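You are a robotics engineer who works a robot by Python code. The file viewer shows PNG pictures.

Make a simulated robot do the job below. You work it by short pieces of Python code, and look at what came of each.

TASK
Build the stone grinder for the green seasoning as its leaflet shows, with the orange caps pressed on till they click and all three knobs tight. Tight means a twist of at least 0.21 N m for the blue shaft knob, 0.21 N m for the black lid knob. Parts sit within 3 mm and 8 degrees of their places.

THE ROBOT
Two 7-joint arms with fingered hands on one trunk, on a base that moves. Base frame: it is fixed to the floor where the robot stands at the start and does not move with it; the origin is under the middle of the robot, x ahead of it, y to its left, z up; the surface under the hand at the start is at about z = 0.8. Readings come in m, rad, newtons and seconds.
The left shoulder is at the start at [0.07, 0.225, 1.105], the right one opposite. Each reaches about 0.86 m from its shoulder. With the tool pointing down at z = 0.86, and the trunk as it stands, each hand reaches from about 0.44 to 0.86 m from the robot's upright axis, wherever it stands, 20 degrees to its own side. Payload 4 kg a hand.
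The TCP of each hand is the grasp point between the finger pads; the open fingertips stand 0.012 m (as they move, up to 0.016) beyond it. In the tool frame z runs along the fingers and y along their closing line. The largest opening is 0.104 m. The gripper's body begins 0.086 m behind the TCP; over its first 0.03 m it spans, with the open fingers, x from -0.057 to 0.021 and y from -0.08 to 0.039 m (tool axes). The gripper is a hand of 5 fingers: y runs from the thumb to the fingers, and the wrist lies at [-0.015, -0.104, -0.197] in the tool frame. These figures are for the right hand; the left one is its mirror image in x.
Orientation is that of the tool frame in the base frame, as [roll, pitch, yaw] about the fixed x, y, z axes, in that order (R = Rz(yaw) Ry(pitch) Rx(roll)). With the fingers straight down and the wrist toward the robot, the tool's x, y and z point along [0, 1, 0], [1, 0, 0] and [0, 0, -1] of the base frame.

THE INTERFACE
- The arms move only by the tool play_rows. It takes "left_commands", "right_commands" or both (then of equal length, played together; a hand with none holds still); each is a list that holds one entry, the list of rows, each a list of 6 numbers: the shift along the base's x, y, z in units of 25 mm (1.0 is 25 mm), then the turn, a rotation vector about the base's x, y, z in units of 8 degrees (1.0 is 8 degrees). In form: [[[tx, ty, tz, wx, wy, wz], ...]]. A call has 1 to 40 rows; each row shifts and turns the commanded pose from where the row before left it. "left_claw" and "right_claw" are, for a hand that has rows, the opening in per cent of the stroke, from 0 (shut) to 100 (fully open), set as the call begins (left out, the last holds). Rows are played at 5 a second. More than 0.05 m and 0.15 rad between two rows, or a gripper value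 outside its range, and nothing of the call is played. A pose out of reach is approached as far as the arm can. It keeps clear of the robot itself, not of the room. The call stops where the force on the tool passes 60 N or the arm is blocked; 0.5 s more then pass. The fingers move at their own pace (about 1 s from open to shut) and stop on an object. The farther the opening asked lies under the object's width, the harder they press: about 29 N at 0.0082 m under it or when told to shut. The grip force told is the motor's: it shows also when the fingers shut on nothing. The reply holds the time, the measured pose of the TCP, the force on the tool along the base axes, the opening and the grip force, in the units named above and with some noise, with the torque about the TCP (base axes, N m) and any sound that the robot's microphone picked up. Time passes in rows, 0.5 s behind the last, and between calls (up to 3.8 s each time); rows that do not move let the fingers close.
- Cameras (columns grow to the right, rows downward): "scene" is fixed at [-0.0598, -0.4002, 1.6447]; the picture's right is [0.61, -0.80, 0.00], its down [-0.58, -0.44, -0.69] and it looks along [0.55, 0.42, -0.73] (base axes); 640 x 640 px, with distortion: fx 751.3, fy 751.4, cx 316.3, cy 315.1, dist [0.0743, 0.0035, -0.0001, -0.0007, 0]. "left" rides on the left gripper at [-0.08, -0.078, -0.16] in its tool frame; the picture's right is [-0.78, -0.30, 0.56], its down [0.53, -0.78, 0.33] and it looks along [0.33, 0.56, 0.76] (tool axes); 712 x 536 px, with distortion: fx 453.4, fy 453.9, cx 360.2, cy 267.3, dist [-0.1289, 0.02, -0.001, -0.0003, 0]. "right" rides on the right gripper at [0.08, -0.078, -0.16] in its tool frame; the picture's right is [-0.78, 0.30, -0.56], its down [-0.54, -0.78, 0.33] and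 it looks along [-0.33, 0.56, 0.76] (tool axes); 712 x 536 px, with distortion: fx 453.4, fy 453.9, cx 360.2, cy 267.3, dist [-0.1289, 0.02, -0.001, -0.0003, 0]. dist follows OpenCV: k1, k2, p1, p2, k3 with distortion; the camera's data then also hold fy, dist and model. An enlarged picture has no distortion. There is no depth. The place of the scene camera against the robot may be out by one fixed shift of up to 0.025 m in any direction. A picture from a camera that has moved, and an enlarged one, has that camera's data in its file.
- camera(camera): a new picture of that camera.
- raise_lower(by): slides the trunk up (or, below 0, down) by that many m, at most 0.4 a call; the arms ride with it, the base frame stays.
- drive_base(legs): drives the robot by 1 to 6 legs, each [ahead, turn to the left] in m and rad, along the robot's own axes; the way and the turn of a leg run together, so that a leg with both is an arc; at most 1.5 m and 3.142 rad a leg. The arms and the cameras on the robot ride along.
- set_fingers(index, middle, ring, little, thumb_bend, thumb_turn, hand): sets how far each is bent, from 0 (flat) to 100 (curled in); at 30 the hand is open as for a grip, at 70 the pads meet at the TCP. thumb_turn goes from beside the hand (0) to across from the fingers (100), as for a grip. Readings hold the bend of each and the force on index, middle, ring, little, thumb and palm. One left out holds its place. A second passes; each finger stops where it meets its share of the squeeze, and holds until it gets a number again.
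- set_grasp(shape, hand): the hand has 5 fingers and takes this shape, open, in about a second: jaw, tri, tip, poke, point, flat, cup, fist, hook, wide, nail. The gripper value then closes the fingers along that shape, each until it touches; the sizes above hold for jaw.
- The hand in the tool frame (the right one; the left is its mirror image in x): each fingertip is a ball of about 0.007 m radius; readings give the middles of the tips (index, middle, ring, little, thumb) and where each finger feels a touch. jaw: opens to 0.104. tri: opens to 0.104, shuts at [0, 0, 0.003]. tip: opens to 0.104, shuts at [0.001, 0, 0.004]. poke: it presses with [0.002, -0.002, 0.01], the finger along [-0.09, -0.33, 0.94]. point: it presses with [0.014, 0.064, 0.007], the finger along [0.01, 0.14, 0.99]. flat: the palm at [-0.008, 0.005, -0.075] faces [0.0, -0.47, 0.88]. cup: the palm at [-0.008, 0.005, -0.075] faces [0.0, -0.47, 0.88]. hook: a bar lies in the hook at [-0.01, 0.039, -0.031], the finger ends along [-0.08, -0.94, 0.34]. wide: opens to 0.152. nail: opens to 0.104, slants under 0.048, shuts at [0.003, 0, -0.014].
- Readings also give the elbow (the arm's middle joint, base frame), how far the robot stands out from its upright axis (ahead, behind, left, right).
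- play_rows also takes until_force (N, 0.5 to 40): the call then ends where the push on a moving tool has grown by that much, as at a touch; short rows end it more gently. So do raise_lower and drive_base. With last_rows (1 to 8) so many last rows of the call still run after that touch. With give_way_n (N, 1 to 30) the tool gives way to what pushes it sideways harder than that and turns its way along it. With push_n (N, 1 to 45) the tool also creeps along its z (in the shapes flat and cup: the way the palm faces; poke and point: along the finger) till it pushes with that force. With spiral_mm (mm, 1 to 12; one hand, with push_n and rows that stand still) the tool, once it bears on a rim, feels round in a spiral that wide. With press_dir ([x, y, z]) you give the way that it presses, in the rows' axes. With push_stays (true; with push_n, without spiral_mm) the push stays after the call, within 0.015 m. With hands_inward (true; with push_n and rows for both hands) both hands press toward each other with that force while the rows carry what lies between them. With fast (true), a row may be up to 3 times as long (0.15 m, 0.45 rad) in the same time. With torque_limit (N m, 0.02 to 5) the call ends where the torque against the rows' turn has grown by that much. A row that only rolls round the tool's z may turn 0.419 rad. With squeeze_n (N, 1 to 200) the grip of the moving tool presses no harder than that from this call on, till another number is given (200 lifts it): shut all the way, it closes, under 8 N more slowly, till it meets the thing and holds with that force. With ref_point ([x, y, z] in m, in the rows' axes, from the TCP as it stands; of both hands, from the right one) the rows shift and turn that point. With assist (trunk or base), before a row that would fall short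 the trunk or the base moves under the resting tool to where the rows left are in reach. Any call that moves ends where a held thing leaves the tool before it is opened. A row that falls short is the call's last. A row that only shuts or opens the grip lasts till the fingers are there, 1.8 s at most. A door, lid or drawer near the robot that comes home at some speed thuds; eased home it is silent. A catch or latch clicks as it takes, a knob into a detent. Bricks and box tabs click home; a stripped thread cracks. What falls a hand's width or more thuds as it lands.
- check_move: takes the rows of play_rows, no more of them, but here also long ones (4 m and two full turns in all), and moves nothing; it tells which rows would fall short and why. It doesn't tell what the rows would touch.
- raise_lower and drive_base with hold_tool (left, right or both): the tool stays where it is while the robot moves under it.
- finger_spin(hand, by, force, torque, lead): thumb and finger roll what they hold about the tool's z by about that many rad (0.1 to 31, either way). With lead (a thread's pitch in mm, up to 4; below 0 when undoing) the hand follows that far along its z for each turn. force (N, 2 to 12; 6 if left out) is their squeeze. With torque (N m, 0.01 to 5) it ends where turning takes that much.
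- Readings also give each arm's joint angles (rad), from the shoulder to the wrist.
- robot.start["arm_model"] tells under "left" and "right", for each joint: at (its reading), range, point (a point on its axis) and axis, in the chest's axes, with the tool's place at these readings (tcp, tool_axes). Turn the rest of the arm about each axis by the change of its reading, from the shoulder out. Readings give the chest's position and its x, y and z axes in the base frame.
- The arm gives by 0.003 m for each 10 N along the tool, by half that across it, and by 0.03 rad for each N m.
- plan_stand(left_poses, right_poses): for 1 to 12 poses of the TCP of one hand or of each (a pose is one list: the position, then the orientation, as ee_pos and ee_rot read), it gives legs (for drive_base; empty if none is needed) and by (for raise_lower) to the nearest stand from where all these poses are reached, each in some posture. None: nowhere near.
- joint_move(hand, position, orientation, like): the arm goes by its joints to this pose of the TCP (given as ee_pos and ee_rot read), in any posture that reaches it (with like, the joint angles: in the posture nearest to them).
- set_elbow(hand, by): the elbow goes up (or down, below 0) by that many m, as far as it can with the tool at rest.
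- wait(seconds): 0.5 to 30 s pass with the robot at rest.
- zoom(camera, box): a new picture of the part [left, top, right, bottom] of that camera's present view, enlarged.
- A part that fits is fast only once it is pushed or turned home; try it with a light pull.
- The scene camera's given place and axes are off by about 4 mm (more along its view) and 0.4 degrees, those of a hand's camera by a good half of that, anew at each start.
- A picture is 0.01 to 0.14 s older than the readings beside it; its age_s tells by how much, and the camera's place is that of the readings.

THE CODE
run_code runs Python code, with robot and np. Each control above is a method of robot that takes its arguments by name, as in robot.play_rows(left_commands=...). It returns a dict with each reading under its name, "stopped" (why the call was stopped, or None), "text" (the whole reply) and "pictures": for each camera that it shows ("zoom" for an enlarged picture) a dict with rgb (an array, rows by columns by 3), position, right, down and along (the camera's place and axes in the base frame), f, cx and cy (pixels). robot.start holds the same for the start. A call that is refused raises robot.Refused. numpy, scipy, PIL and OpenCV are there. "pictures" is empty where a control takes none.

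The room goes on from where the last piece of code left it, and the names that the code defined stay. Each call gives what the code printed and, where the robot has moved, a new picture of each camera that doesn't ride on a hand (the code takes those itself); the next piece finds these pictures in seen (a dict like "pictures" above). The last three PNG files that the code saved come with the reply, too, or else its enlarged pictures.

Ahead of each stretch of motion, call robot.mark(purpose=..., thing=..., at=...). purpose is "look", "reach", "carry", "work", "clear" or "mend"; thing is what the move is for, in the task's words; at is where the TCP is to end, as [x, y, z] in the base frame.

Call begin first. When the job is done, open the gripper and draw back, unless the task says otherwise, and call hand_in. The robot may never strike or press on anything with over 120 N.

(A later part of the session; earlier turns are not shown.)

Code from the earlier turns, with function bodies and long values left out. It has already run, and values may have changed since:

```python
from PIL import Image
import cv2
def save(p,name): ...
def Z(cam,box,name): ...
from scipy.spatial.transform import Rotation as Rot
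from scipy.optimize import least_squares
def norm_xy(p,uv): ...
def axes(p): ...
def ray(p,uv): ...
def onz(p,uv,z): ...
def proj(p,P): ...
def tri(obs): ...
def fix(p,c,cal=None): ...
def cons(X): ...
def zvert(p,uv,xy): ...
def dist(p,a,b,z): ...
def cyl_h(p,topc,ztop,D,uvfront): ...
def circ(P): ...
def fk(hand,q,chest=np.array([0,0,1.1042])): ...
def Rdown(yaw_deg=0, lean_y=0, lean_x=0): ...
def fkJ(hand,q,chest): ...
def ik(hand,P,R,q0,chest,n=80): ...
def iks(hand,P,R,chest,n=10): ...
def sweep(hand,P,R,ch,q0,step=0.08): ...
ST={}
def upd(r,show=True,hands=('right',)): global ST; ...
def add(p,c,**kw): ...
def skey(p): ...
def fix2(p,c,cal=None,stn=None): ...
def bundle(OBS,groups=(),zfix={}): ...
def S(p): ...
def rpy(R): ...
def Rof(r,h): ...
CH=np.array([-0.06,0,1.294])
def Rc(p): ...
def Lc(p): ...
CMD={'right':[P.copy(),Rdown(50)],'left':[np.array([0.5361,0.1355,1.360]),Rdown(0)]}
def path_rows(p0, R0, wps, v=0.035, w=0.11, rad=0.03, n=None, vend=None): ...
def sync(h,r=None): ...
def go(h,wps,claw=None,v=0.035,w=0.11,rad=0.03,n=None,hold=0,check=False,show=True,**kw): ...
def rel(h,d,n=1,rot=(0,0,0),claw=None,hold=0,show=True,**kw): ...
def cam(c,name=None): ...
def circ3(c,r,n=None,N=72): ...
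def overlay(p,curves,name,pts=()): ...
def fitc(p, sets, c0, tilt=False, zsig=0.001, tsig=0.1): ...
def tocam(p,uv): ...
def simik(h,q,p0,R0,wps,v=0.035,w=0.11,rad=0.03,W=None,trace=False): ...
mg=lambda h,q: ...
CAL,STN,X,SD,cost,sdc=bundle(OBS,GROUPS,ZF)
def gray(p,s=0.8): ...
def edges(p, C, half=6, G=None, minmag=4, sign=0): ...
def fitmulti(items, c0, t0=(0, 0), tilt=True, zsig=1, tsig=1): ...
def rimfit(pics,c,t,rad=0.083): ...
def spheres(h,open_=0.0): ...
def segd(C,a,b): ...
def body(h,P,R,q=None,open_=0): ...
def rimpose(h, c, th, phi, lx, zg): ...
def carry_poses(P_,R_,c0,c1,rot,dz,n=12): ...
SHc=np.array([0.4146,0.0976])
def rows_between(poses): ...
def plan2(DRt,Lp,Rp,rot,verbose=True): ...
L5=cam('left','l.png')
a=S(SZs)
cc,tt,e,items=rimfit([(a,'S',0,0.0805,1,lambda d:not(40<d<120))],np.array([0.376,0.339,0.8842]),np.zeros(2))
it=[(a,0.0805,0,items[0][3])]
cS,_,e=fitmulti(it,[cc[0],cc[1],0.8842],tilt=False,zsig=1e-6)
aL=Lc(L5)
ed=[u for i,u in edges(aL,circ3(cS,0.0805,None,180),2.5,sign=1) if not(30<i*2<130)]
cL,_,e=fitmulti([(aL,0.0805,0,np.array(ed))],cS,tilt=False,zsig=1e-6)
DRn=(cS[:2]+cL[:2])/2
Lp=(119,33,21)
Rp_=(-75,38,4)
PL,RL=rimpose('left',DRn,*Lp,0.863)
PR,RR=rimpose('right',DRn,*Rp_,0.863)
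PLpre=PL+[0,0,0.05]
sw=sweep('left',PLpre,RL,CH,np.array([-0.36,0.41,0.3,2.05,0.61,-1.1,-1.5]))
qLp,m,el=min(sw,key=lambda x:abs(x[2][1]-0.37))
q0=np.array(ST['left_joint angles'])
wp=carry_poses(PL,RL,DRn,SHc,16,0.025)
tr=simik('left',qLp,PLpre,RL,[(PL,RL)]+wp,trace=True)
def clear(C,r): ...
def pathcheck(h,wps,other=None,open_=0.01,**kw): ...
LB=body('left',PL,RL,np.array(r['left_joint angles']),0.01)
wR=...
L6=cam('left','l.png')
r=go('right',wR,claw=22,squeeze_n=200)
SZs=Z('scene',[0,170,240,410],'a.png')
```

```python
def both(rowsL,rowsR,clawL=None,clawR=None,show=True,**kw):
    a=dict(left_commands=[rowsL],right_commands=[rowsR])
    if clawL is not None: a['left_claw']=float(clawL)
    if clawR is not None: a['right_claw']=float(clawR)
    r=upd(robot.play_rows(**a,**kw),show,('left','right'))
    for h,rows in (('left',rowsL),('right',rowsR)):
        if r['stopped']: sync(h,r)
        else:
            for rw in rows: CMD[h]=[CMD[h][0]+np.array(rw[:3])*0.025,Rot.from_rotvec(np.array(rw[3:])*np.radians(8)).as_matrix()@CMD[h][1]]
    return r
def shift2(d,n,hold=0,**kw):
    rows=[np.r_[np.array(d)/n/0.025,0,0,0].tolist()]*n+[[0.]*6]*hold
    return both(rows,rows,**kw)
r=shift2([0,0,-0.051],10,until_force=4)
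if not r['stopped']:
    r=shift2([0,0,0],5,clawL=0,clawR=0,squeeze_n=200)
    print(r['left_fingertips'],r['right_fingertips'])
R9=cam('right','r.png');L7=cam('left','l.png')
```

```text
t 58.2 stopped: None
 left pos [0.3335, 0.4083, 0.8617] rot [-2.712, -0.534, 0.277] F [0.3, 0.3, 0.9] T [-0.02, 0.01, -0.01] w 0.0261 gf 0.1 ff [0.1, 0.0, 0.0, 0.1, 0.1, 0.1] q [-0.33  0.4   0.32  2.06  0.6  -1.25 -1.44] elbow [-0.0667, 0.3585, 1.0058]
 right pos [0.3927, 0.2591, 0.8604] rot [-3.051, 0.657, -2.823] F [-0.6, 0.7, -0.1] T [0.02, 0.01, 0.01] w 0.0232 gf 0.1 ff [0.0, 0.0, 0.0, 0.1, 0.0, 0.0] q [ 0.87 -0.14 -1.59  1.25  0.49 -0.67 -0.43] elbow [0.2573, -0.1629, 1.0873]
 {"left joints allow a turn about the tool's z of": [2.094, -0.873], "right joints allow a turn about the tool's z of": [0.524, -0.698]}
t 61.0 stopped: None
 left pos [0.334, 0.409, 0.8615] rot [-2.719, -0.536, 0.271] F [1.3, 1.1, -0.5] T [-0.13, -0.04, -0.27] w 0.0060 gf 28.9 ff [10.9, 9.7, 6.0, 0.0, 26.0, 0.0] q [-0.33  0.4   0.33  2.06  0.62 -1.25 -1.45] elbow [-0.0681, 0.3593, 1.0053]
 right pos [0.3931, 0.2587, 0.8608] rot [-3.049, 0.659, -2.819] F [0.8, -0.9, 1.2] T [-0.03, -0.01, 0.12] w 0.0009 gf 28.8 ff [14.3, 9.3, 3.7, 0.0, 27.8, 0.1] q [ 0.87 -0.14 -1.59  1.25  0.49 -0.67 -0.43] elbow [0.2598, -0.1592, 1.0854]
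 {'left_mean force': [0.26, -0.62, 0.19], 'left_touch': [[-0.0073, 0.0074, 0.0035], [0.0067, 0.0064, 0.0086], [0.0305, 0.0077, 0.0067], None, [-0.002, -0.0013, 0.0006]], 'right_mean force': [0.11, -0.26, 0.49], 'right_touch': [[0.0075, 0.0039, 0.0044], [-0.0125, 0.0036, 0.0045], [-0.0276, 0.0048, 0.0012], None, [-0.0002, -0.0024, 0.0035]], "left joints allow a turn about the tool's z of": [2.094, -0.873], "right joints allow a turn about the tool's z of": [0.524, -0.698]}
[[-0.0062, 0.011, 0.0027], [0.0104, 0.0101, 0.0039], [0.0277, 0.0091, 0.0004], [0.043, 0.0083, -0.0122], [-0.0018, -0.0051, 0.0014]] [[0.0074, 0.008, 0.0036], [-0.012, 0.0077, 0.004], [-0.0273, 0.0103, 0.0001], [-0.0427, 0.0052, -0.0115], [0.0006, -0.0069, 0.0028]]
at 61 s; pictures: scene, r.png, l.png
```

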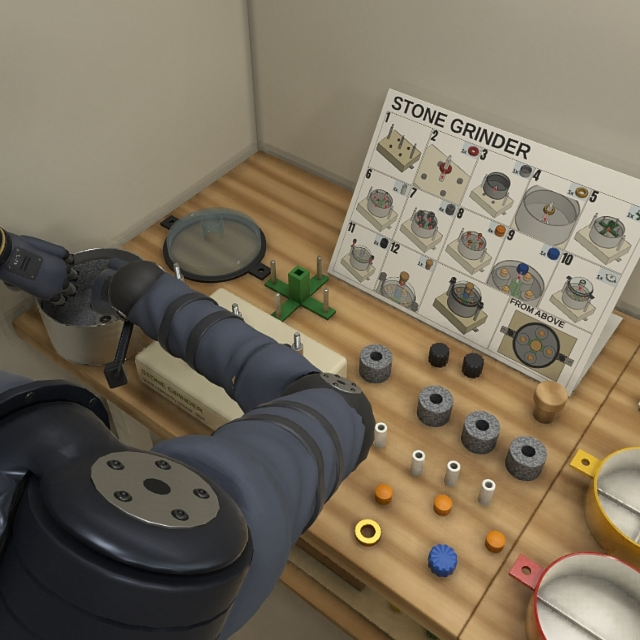

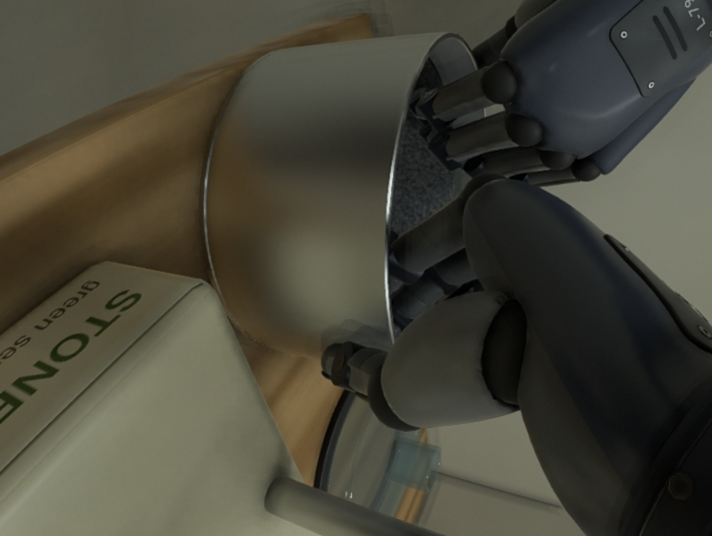

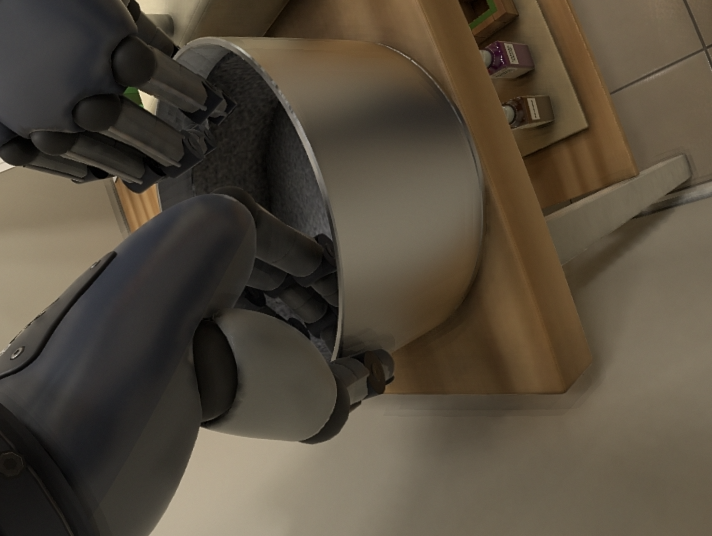

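```python
robot.mark(purpose='carry',thing='drum',at=[0.456,0.029,0.926])
GRIP0={h:(CMD[h][0].copy(),CMD[h][1].copy()) for h in CMD}
r=shift2([0,0,0.04],7,hold=2)
R10=cam('right','r.png');L8=cam('left','l.png')
def rigid_rows(c0,c1,rot,n,dz=0):
    k=np.arange(n); pr=np.minimum(1,np.minimum((k+0.6)/3.5,(n-k-0.4)/3.5)); s=np.r_[0,np.cumsum(pr)]/pr.sum(); out={}
    for h in ('left','right'):
        P_,R_=CMD[h]; poses=[]
        for u in s:
            Rz=Rot.from_euler('z',rot*u,degrees=True).as_matrix()
            poses.append((np.r_[c0+(c1-c0)*u,dz*u]+Rz@(P_-np.r_[c0,0]),Rz@R_))
        out[h]=rows_between(poses)
    return out
rw=rigid_rows(DRn,SHc,16,16)
print(robot.check_move(left_commands=[rw['left']],right_commands=[rw['right']])['text'])
```

```text
t 63.0 stopped: None
 left pos [0.3351, 0.4095, 0.9024] rot [-2.714, -0.532, 0.268] F [-0.4, 1.9, -4.0] T [-0.12, 0.0, -0.21] w 0.0059 gf 28.4 ff [10.5, 8.0, 4.9, 0.0, 25.1, 0.1] q [-0.3   0.44  0.36  2.15  0.65 -1.37 -1.39] elbow [-0.0614, 0.3727, 1.0069]
 right pos [0.3951, 0.258, 0.8998] rot [-3.049, 0.657, -2.821] F [2.0, -1.6, -5.6] T [-0.02, -0.04, 0.04] w 0.0000 gf 29.1 ff [13.7, 7.2, 3.6, 0.0, 26.7, 0.0] q [ 0.93 -0.12 -1.56  1.35  0.53 -0.77 -0.42] elbow [0.27, -0.1665, 1.0988]
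 {'left_mean force': [-2.03, 1.14, -4.11], 'left_touch': [[-0.0071, 0.007, 0.0043], [0.0071, 0.0061, 0.0082], [0.0308, 0.0056, 0.0059], None, [-0.0008, -0.0001, 0.0]], 'right_mean force': [1.38, -1.61, -5.57], 'right_touch': [[0.008, 0.0031, 0.0043], [-0.0103, 0.0029, 0.0052], [-0.0285, 0.0055, 0.0007], None, [0.0011, -0.0016, 0.0031]], "left joints allow a turn about the tool's z of": [2.094, -0.873], "right joints allow a turn about the tool's z of": [0.524, -0.698]}
every row is in reach
left fingertips at the last pose, as now bent (base frame): [[0.361, 0.146, 0.893], [0.372, 0.155, 0.9], [0.384, 0.161, 0.913], [0.393, 0.161, 0.93], [0.354, 0.158, 0.902]]
right fingertips at the last pose, as now bent (base frame): [[0.449, 0.033, 0.893], [0.46, 0.041, 0.904], [0.468, 0.048, 0.917], [0.474, 0.048, 0.937], [0.46, 0.023, 0.899]]
at 63 s; pictures: scene, r.png, l.png
```

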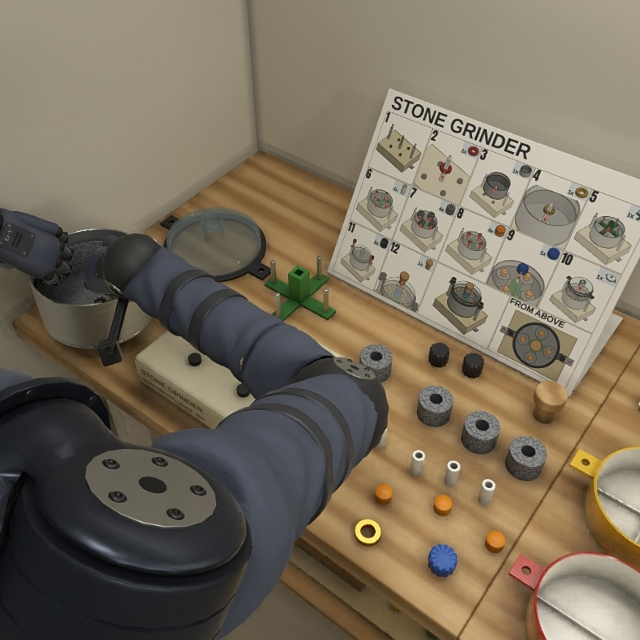

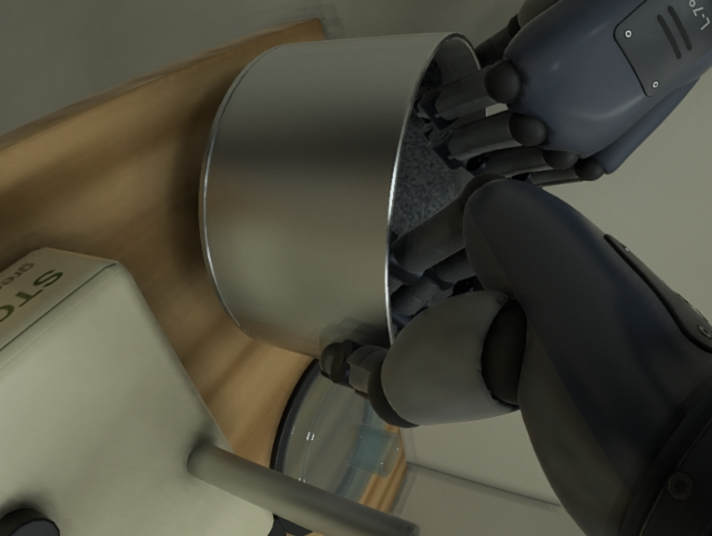

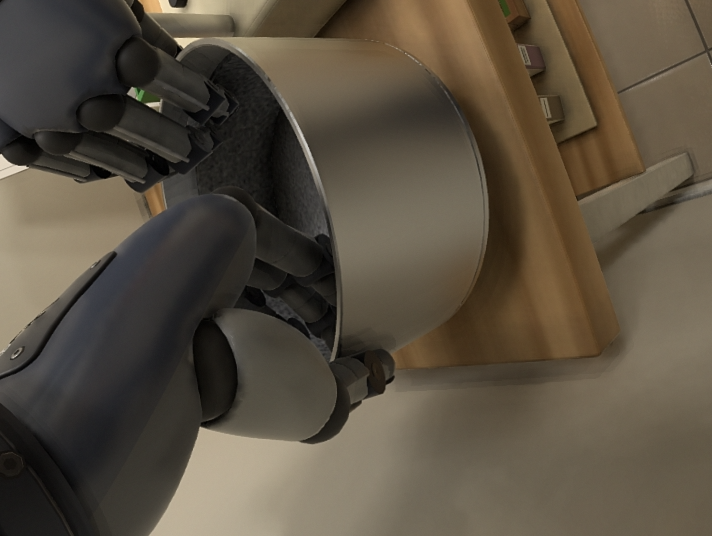

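```python
r=upd(robot.raise_lower(by=0.145),hands=('left','right')); print(r['chest position'],r['trunk travel left (down, up)'])
dz=r['chest position'][2]-CH[2]; print(dz)
if not r['stopped']:
    CH=CH+[0,0,0.145]
    for h in CMD: CMD[h][0]=CMD[h][0]+[0,0,0.145]
    rw=rigid_rows(DRn,SHc,16,17)
    r=both(rw['left'],rw['right'])
R11=cam('right','r.png');L9=cam('left','l.png')
```

```text
t 65.4 stopped: None
 left pos [0.3351, 0.4092, 1.0441] rot [-2.718, -0.531, 0.273] F [-1.8, 1.7, -3.8] T [-0.11, 0.0, -0.23] w 0.0058 gf 29.0 ff [10.2, 8.8, 4.6, 0.1, 25.8, 0.0] q [-0.3   0.43  0.37  2.15  0.64 -1.37 -1.4 ] elbow [-0.0612, 0.3684, 1.1503]
 right pos [0.3947, 0.2596, 1.0451] rot [-3.05, 0.654, -2.82] F [1.6, -2.0, -6.4] T [-0.11, 0.03, 0.13] w 0.0000 gf 29.4 ff [13.0, 7.1, 4.3, 0.1, 26.6, 0.1] q [ 0.93 -0.12 -1.56  1.35  0.53 -0.76 -0.42] elbow [0.2693, -0.1644, 1.2464]
 {'left_touch': [[-0.0075, 0.0068, 0.0032], [0.0069, 0.007, 0.008], [0.0299, 0.0061, 0.0057], None, [-0.0009, -0.0008, -0.0004]], 'right_touch': [[0.0068, 0.0044, 0.0036], [-0.0104, 0.0044, 0.0057], [-0.0274, 0.0052, 0.0016], None, [0.0018, -0.0023, 0.0025]]}
[-0.0586, 0.0017, 1.4396] [-0.935, 0.005]
0.14559999999999995
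t 69.2 stopped: None
 left pos [0.3578, 0.1525, 1.0465] rot [-2.719, -0.529, 0.546] F [-2.6, 0.8, -3.4] T [-0.11, -0.04, -0.23] w 0.0058 gf 29.4 ff [9.4, 9.7, 4.7, 0.0, 26.3, 0.0] q [ 0.05  0.23 -0.57  2.15 -0.16 -1.64 -0.51] elbow [0.0424, 0.2892, 1.1156]
 right pos [0.4569, 0.0253, 1.0447] rot [-3.051, 0.661, -2.548] F [2.6, -1.9, -6.1] T [-0.13, -0.04, 0.14] w 0.0000 gf 28.9 ff [13.4, 7.4, 4.8, 0.0, 27.9, 0.1] q [ 1.21  0.52 -1.78  1.62  1.57 -0.41 -1.42] elbow [0.2886, -0.37, 1.3299]
 {'left_touch': [[-0.0056, 0.0075, 0.0041], [0.0074, 0.0054, 0.0088], [0.0294, 0.006, 0.0058], None, [-0.0003, -0.0009, 0.0]], 'right_touch': [[0.008, 0.005, 0.005], [-0.0101, 0.0043, 0.0053], [-0.027, 0.0046, 0.001], None, [0.0018, -0.002, 0.0035]], "left joints allow a turn about the tool's z of": [2.094, -1.396], "right joints allow a turn about the tool's z of": [1.745, -2.269]}
at 69 s; pictures: scene, r.png, l.png
```

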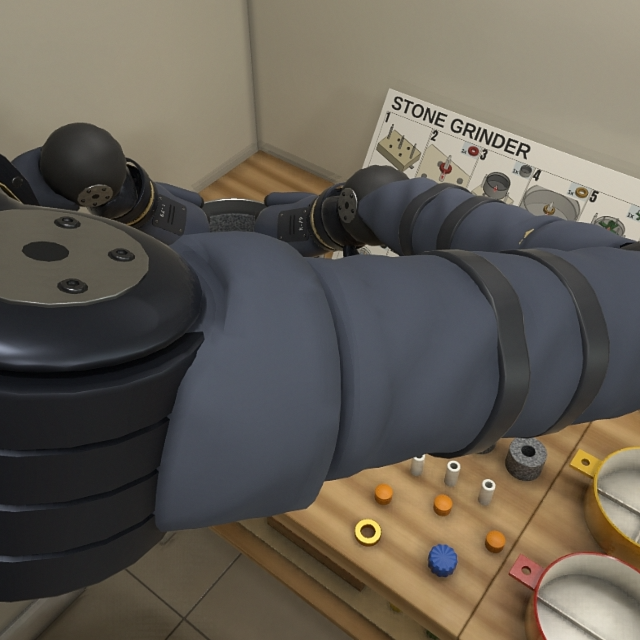

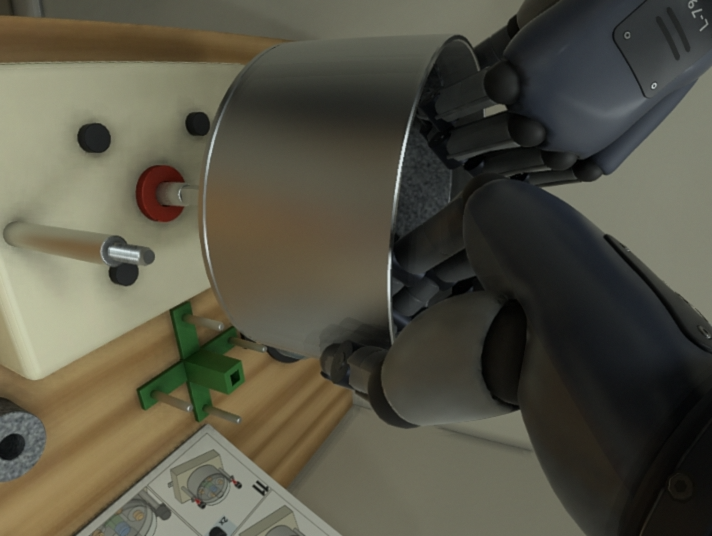

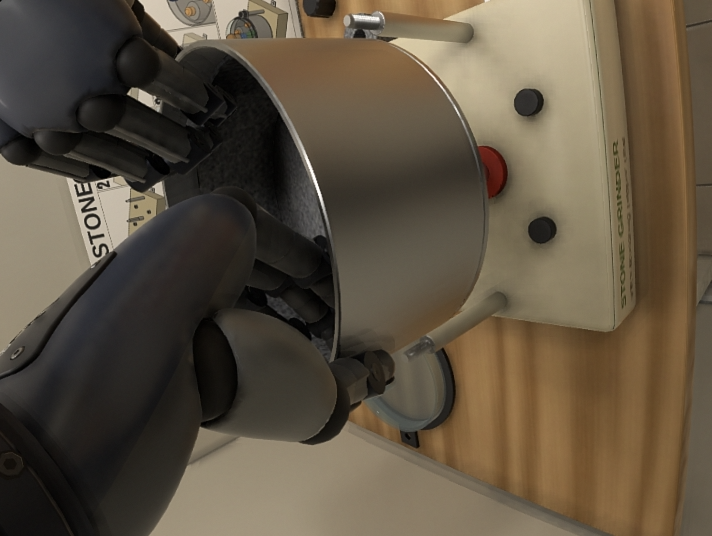

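```python
RZ21=Z('right',[60,100,260,440],'a.png')
LZ11=Z('left',[300,0,600,270],'b.png')
RZ22=Z('right',[190,25,490,365],'c.png')
```

```text
at 69 s; pictures: a.png, b.png, c.png
```

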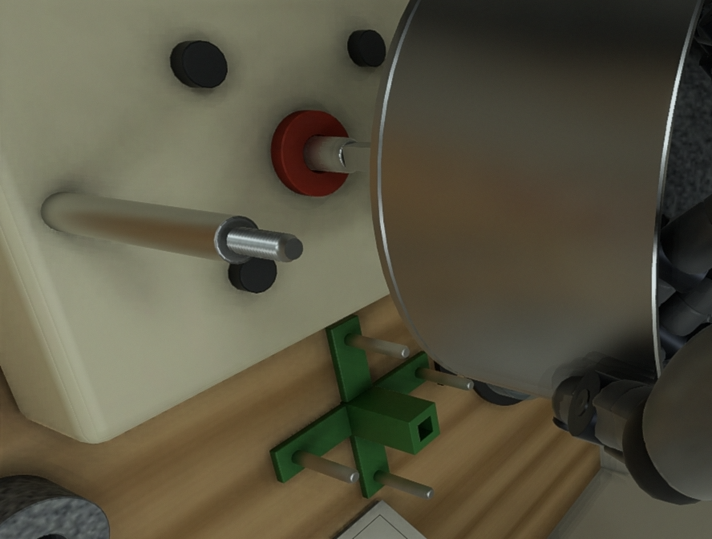

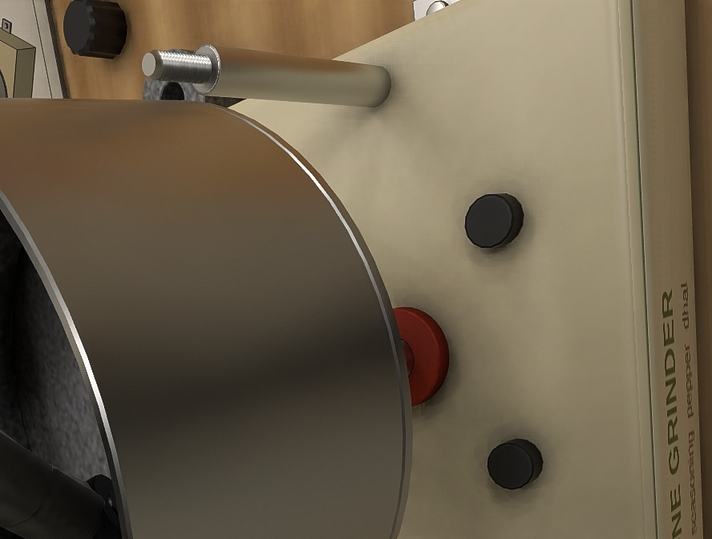

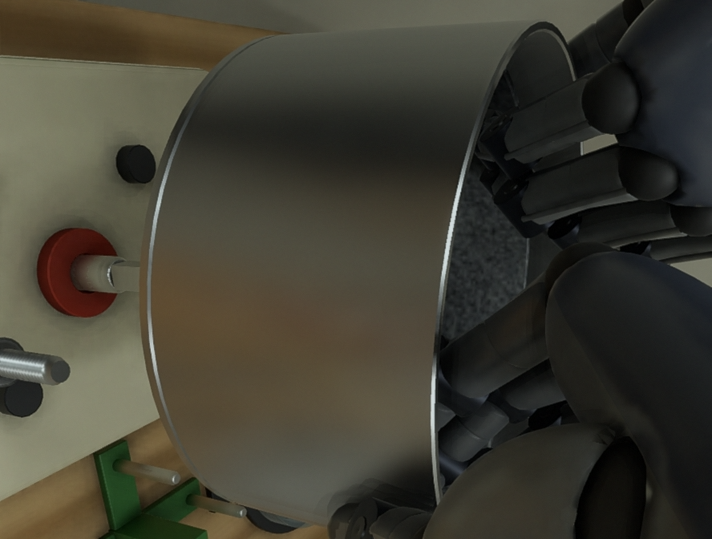

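```python
def station(c,obs,show=True):
    # obs: list of (pic, {landmark: uv}); refines this camera place against the known landmarks
    key=skey(obs[0][0]); ss=np.array([.0008]*3+[.0015]*3)
    def res(d):
        r=[d/ss]
        for p,o in obs: r.append(((proj(fix2(p,c,CAL,{key:d}),np.array([X[k] for k in o]))-np.array(list(o.values()),float))/1.0).ravel())
        return np.concatenate(r)
    s=least_squares(res,np.zeros(6),x_scale=0.001,loss='soft_l1'); STN[key]=s.x
    if show: print(c,'station',s.x,'res',s.fun[6:].round(1))
station('R',[(RZ21,{'pad--':(204,64),'pad-+':(370,48),'postR':(294,249),'pin-x':(406,353),'pin+y':(470,385),'pin-y':(354,478),'pin+x':(430,494)})])
station('L',[(LZ11,{'pad--':(488,221),'pad-+':(510,464),'postR':(149,65)})])
LZ12=Z('left',[165,25,505,375],'b.png')
aR=Rc(RZ22);aL=Lc(LZ12)
rimR=[(431,410),(433,350),(440,280),(452,210),(470,140),(490,80),(512,40),(545,21),(570,50)]
botR=[(141,290),(146,230),(160,160),(185,105),(146,365),(160,425)]
c=np.r_[SHc,1.068];t=np.zeros(2)
overlay(aR,[circ3(c,0.083,t,144),circ3(c-[0,0,0.084],0.083,t,144)],'a.png')
overlay(aL,[circ3(c,0.083,t,144),circ3(c-[0,0,0.084],0.083,t,144)],'b.png')
a6=Lc(L6);c6=np.r_[DRn,0.884]
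overlay(a6,[circ3(c6,0.083,t,144),circ3(c6-[0,0,0.084],0.083,t,144),circ3(c6-[0,0,0.069],0.009)],'c.png')
```

```text
R station [-0.0004  0.0009  0.0004 -0.      0.0012  0.0004] res [ 0.7  0.2  2.   0.2 -2.5  0.5 -1.1 -0.2  0.1  0.1  0.2 -0.7  0.4 -0.3]
L station [ 0.0013 -0.0009 -0.0007  0.0007  0.0003  0.0012] res [-0.2 -0.2 -0.2  1.   0.8 -0.9]
at 69 s; pictures: a.png, b.png, c.png
```

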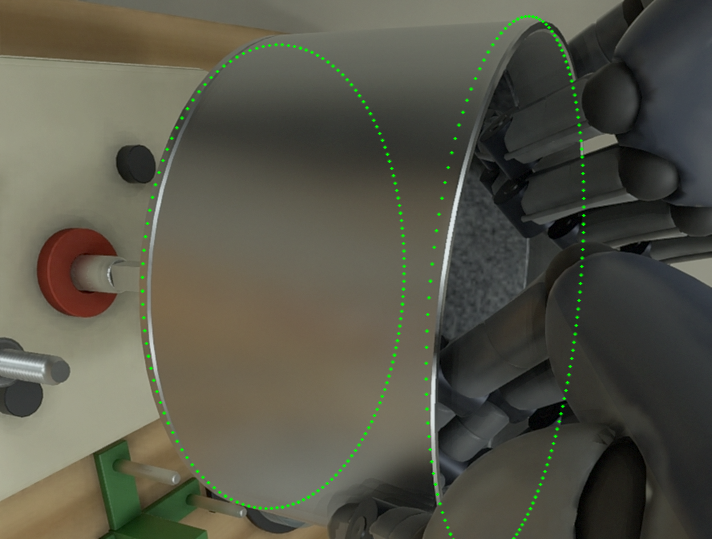

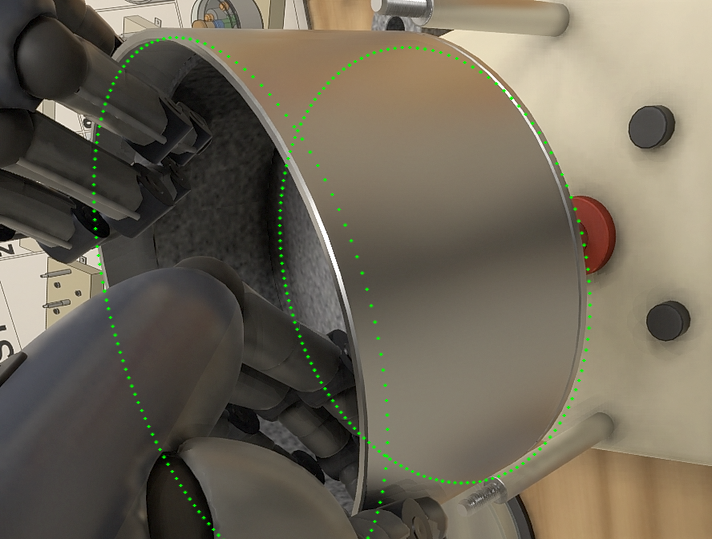

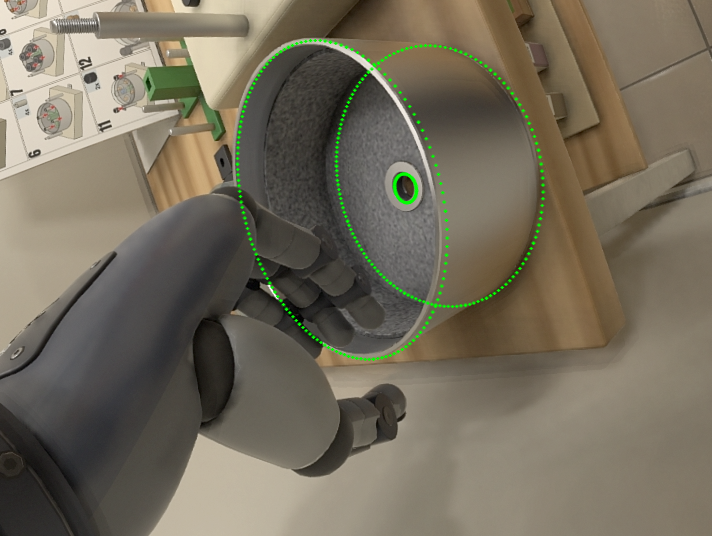

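```python
rimL=[(240,77),(280,132),(315,200),(345,280),(362,360),(368,440),(362,500),(170,28),(130,39)]
botL=[(440,35),(490,66),(535,120),(565,180),(584,260),(585,330),(568,400)]
rim6=[(315,38),(370,60),(412,120),(436,200),(438,270),(415,335),(365,357),(240,110),(265,55)]
bot6=[(480,62),(520,105),(538,170),(533,225),(505,275)]
def pdist(p,uv,c,n,rad):
    C=circ3(c,rad,n,720); U=proj(p,C); out=[]
    for u in uv:
        j=np.argmin(((U-u)**2).sum(1)); T=U[(j+1)%720]-U[j-1]; T/=np.linalg.norm(T); out.append(T[0]*(u[1]-U[j,1])-T[1]*(u[0]-U[j,0]))
    return np.array(out)
def sil(p,uv,c,n,rad):
    out=[]
    for u in uv:
        o,d=ray(p,u); m=np.cross(d,n); m/=np.linalg.norm(m); out.append((abs((o-c)@m)-rad)/0.0003)
    return np.array(out)
def res(x):
    c=x[:3];t=x[3:5];Rr,Rb,H=x[5:8]; n=Rot.from_rotvec([t[0],t[1],0]).as_matrix()[:,2]; c6=np.r_[x[8:10],0.8+H+x[10]]
    return np.r_[pdist(aR,rimR,c+n*H,t,Rr),pdist(aR,botR,c,t,Rb),pdist(aL,rimL,c+n*H,t,Rr),pdist(aL,botL,c,t,Rb),
      sil(aR,[(300,33),(510,22),(240,507),(320,527)],c,n,Rr),sil(aL,[(220,28),(400,29),(450,505)],c,n,Rr),
      pdist(a6,rim6,c6,None,Rr),pdist(a6,bot6,c6-[0,0,H],None,Rb),x[10]/0.001]
s=least_squares(res,np.r_[SHc,0.984,0,0,0.083,0.083,0.084,DRn,0],x_scale=0.001,loss='soft_l1');x=s.x
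print(x,np.degrees(x[3:5]),s.fun.round(1),np.sqrt(np.diag(np.linalg.inv(s.jac.T@s.jac))))
n=Rot.from_rotvec([x[3],x[4],0]).as_matrix()[:,2]
overlay(aR,[circ3(x[:3]+n*x[7],x[5],x[3:5],144),circ3(x[:3],x[6],x[3:5],144)],'a.png')
overlay(aL,[circ3(x[:3]+n*x[7],x[5],x[3:5],144),circ3(x[:3],x[6],x[3:5],144)],'b.png')
DX=x.copy()
```

```text
[ 0.4127  0.0939  0.9865 -0.0161  0.043   0.0833  0.0844  0.0823  0.3753  0.3354  0.0024] [-0.921   2.4632] [-1.1 -0.3  0.3  0.4 -0.2  1.1  0.8 -1.9  0.2 -1.6 -1.7  1.   0.5 -0.7  1.7 -0.7 -0.2  0.2  1.4  0.2 -1.  -2.1  0.3 -0.9  0.4  0.  -0.2  0.3 -0.1
 -0.1  0.1  0.2 -1.   0.5 -1.7  0.4  2.6  5.4 -0.6  2.1 -0.7 -1.9 -0.1  4.   0.9 -1.2  2.2 -0.3  2.7  0.7 -0.8 -3.3  2.4] [0.0003 0.0003 0.0005 0.0026 0.0029 0.0002 0.0004 0.0005 0.0008 0.0004 0.0011]
at 69 s; pictures: a.png, b.png
```

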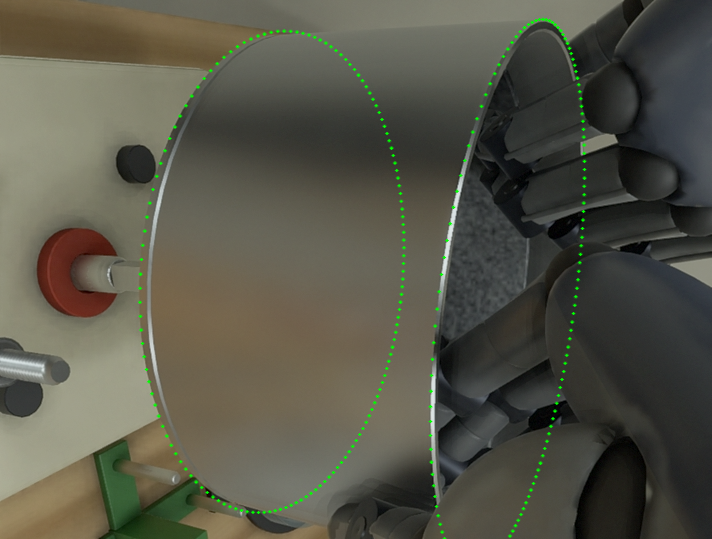

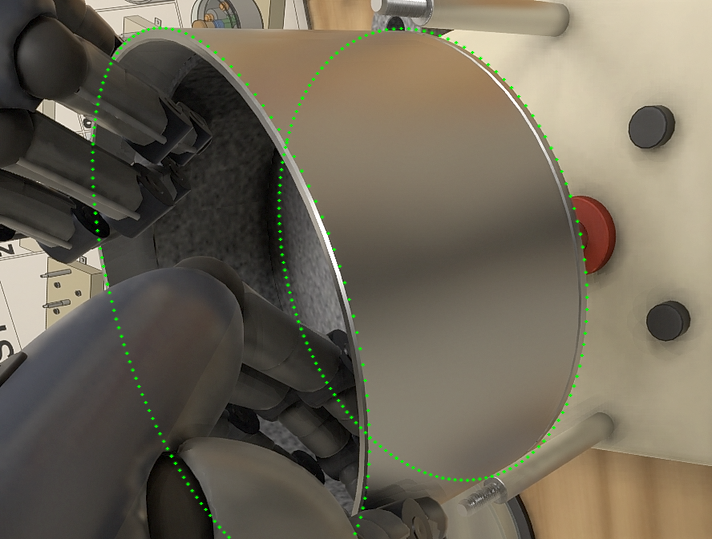

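```python
def rigid2(c0,c1,rotvec,n):
    out={}
    for h in ('left','right'):
        P_,R_=CMD[h]; poses=[]
        for u in np.linspace(0,1,n+1):
            Rz=Rot.from_rotvec(np.array(rotvec)*u).as_matrix(); poses.append((c0+(c1-c0)*u+Rz@(P_-c0),Rz@R_))
        out[h]=rows_between(poses)
    return out
rw=rigid2(DX[:3],np.r_[SHc,DX[2]],[-DX[3],-DX[4],0],3)
r=both(rw['left'],rw['right'],show=False)
def trunk(by,**kw):
    global CH
    z0=ST['chest position'][2]; r=upd(robot.raise_lower(by=by,**kw),hands=('left','right'))
    d=by if not r['stopped'] else r['chest position'][2]-z0
    CH=CH+[0,0,d]
    for h in CMD: CMD[h][0]=CMD[h][0]+[0,0,d]
    print('trunk moved',d,r['chest position']); return r
r=trunk(-0.034,until_force=4)
RZ21=Z('right',[30,100,260,440],'a.png')
LZ11=Z('left',[300,0,640,300],'b.png')
RZ22=Z('right',[190,25,490,365],'c0.png');LZ12=Z('left',[165,25,505,375],'c1.png')
Image.fromarray(np.hstack([RZ22['rgb'],LZ12['rgb']]).astype(np.uint8)).save('c.png')
```

```text
t 73.2 stopped: None
 left pos [0.3566, 0.1562, 1.011] rot [-2.725, -0.577, 0.555] F [-2.7, 1.2, -4.0] T [-0.09, -0.04, -0.25] w 0.0056 gf 29.0 ff [9.9, 9.8, 4.7, 0.0, 26.8, 0.1] q [ 0.03  0.25 -0.59  2.16 -0.21 -1.6  -0.49] elbow [0.0353, 0.2968, 1.0855]
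 right pos [0.4561, 0.029, 1.011] rot [-3.036, 0.7, -2.534] F [1.5, -1.5, -6.7] T [-0.07, -0.02, 0.08] w 0.0000 gf 29.1 ff [13.5, 6.9, 4.3, 0.0, 27.0, 0.0] q [ 1.21  0.52 -1.8   1.63  1.51 -0.37 -1.39] elbow [0.2837, -0.3696, 1.2979]
 {'left_touch': [[-0.0069, 0.007, 0.0042], [0.0074, 0.0056, 0.0083], [0.0308, 0.0057, 0.0062], None, [0.0002, -0.0011, 0.0]], 'right_touch': [[0.0067, 0.0035, 0.0043], [-0.0093, 0.004, 0.0049], [-0.0278, 0.0051, 0.0015], None, [0.0002, -0.0022, 0.0027]]}
trunk moved -0.034 [-0.0584, 0.0001, 1.4076]
at 73 s; pictures: scene, c0.png, c1.png, c.png
```

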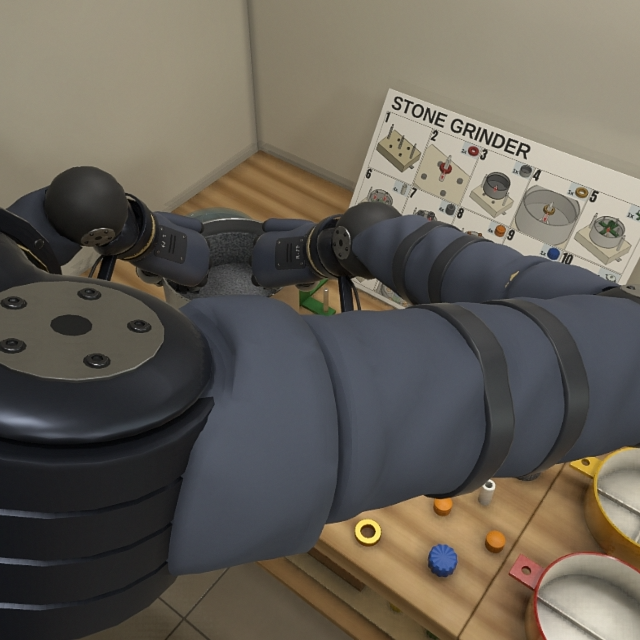

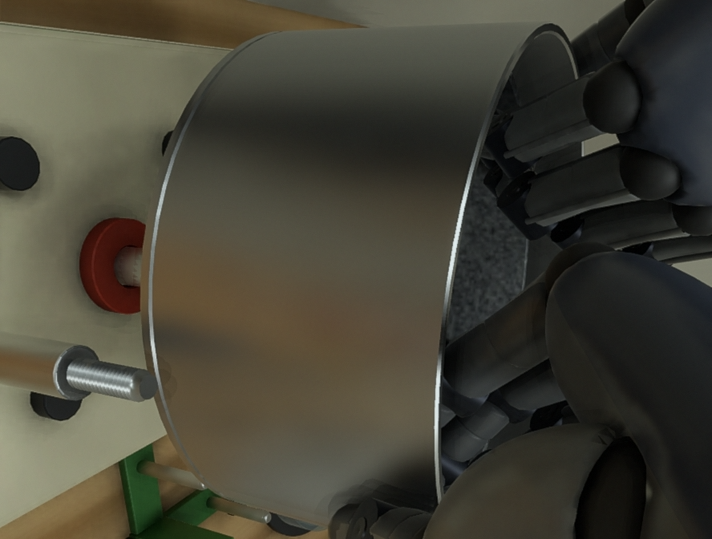

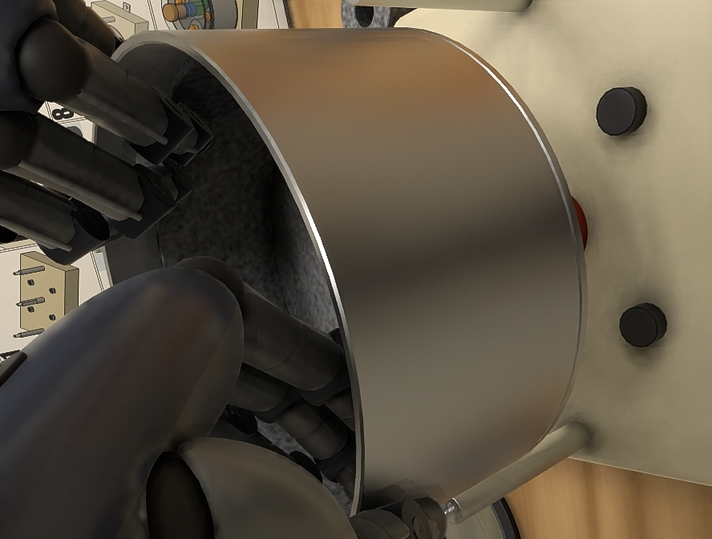

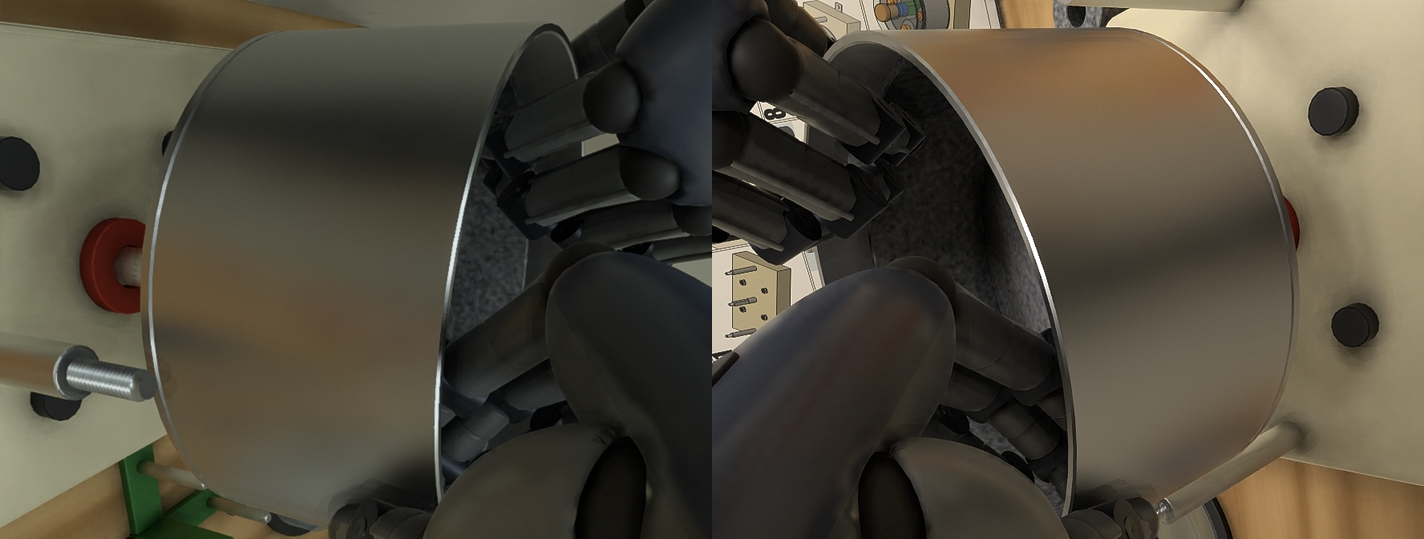

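```python
def track(p0,p1,uv):
    g0=cv2.cvtColor(np.asarray(p0['rgb']).astype(np.uint8),cv2.COLOR_RGB2GRAY);g1=cv2.cvtColor(np.asarray(p1['rgb']).astype(np.uint8),cv2.COLOR_RGB2GRAY)
    out=[]
    for u in uv:
        x,y=int(u[0]),int(u[1]); T=g0[max(y-6,0):y+7,x-6:x+7]; Sx=g1[max(y-6,0):y+7,x-16:x+17]
        m=cv2.matchTemplate(Sx,T,cv2.TM_CCOEFF_NORMED)[0]; out.append((x+int(np.argmax(m))-10,y))
    return out
station('R',[(RZ22,{'pad--':(16,163),'postR':(148,384),'pin+y':(269,518)})])
station('L',[(LZ12,{'pad--':(618,111),'pad-+':(640,325)})])
rimR2=track(aR,RZ22,rimR[:7]);botR2=track(aR,RZ22,botR);rimL2=track(aL,LZ12,rimL[:7]);botL2=track(aL,LZ12,botL[1:])
print(rimR2,botR2,rimL2,botL2)
bR=Rc(RZ22);bL=Lc(LZ12);Rr,Rb,H=DX[5:8]
def res(x):
    c=x[:3];t=x[3:5]; n=Rot.from_rotvec([t[0],t[1],0]).as_matrix()[:,2]
    return np.r_[pdist(bR,rimR2+[(548,23),(571,50)],c+n*H,t,Rr),pdist(bR,botR2,c,t,Rb),pdist(bL,rimL2+[(165,29)],c+n*H,t,Rr),pdist(bL,botL2,c,t,Rb),
      sil(bR,[(300,32),(510,23),(240,508),(320,528)],c,n,Rr),sil(bL,[(220,29),(400,29)],c,n,Rr)]
s=least_squares(res,np.r_[SHc,0.952,0,0],x_scale=0.001,loss='soft_l1');x=s.x
print(x,np.degrees(x[3:5]),s.fun.round(1))
```

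```text
R station [0.0006 0.0009 0.0007 0.0003 0.0003 0.0009] res [ 2.7 -0.4 -0.2  1.  -1.  -0.9]
L station [ 0.0004 -0.0001 -0.0005  0.0001  0.0005  0.    ] res [-0.  -0.7  0.3  0.6]
[(435, 410), (438, 350), (446, 280), (459, 210), (478, 140), (498, 80), (521, 40)] [(134, 290), (139, 230), (150, 160), (186, 105), (147, 365), (160, 425)] [(230, 77), (271, 132), (306, 200), (338, 280), (356, 360), (364, 440), (360, 500)] [(493, 66), (536, 120), (566, 180), (576, 260), (586, 330), (569, 400)]
[ 0.415   0.0976  0.9525 -0.0087  0.022 ] [-0.4976  1.2596] [-2.8 -1.4  0.   0.8  0.8  3.5  4.   3.2 -0.7  8.1  8.8 14.8  4.1 -0.3  2.  -3.3 -1.9 -1.6  0.9 -0.3 -0.9 -1.3 -0.7 -1.5 -1.7 -0.3 -9.2 -0.1  0.3
  1.9  3.6  1.8 -1.8 -1.4 -2.2]
at 73 s; pictures: none, as the robot has not moved
```

```python
r=trunk(-0.094,until_force=4)
R12=cam('right','r.png');L10=cam('left','l.png')
```

```text
t 79.0 stopped: the force on the tool changed by as much as was asked; the commanded pose is now the measured one
 left pos [0.3585, 0.1555, 0.9256] rot [-2.73, -0.586, 0.55] F [-0.6, 0.9, -3.4] T [-0.03, -0.12, -0.16] w 0.0056 gf 28.0 ff [9.8, 9.1, 4.4, 0.0, 24.8, 0.1] q [ 0.03  0.25 -0.59  2.17 -0.21 -1.59 -0.49] elbow [0.031, 0.2976, 0.9984]
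 right pos [0.456, 0.0284, 0.9274] rot [-3.037, 0.703, -2.533] F [2.9, -1.4, -4.8] T [-0.02, -0.03, 0.13] w 0.0000 gf 29.2 ff [13.3, 7.1, 4.9, 0.1, 28.0, 0.1] q [ 1.21  0.52 -1.79  1.63  1.51 -0.37 -1.4 ] elbow [0.2854, -0.3699, 1.2146]
 {'left_touch': [[-0.0068, 0.0069, 0.0044], [0.0081, 0.0055, 0.0083], [0.0305, 0.0044, 0.0063], None, [0.0002, -0.0009, 0.0004]], 'right_touch': [[0.0071, 0.0034, 0.004], [-0.0099, 0.0028, 0.005], [-0.0281, 0.0035, 0.0008], None, [-0.0007, -0.0027, 0.0036]]}
trunk moved -0.08769999999999989 [-0.0593, 0.0019, 1.3199]
at 79 s; pictures: scene, r.png, l.png
```

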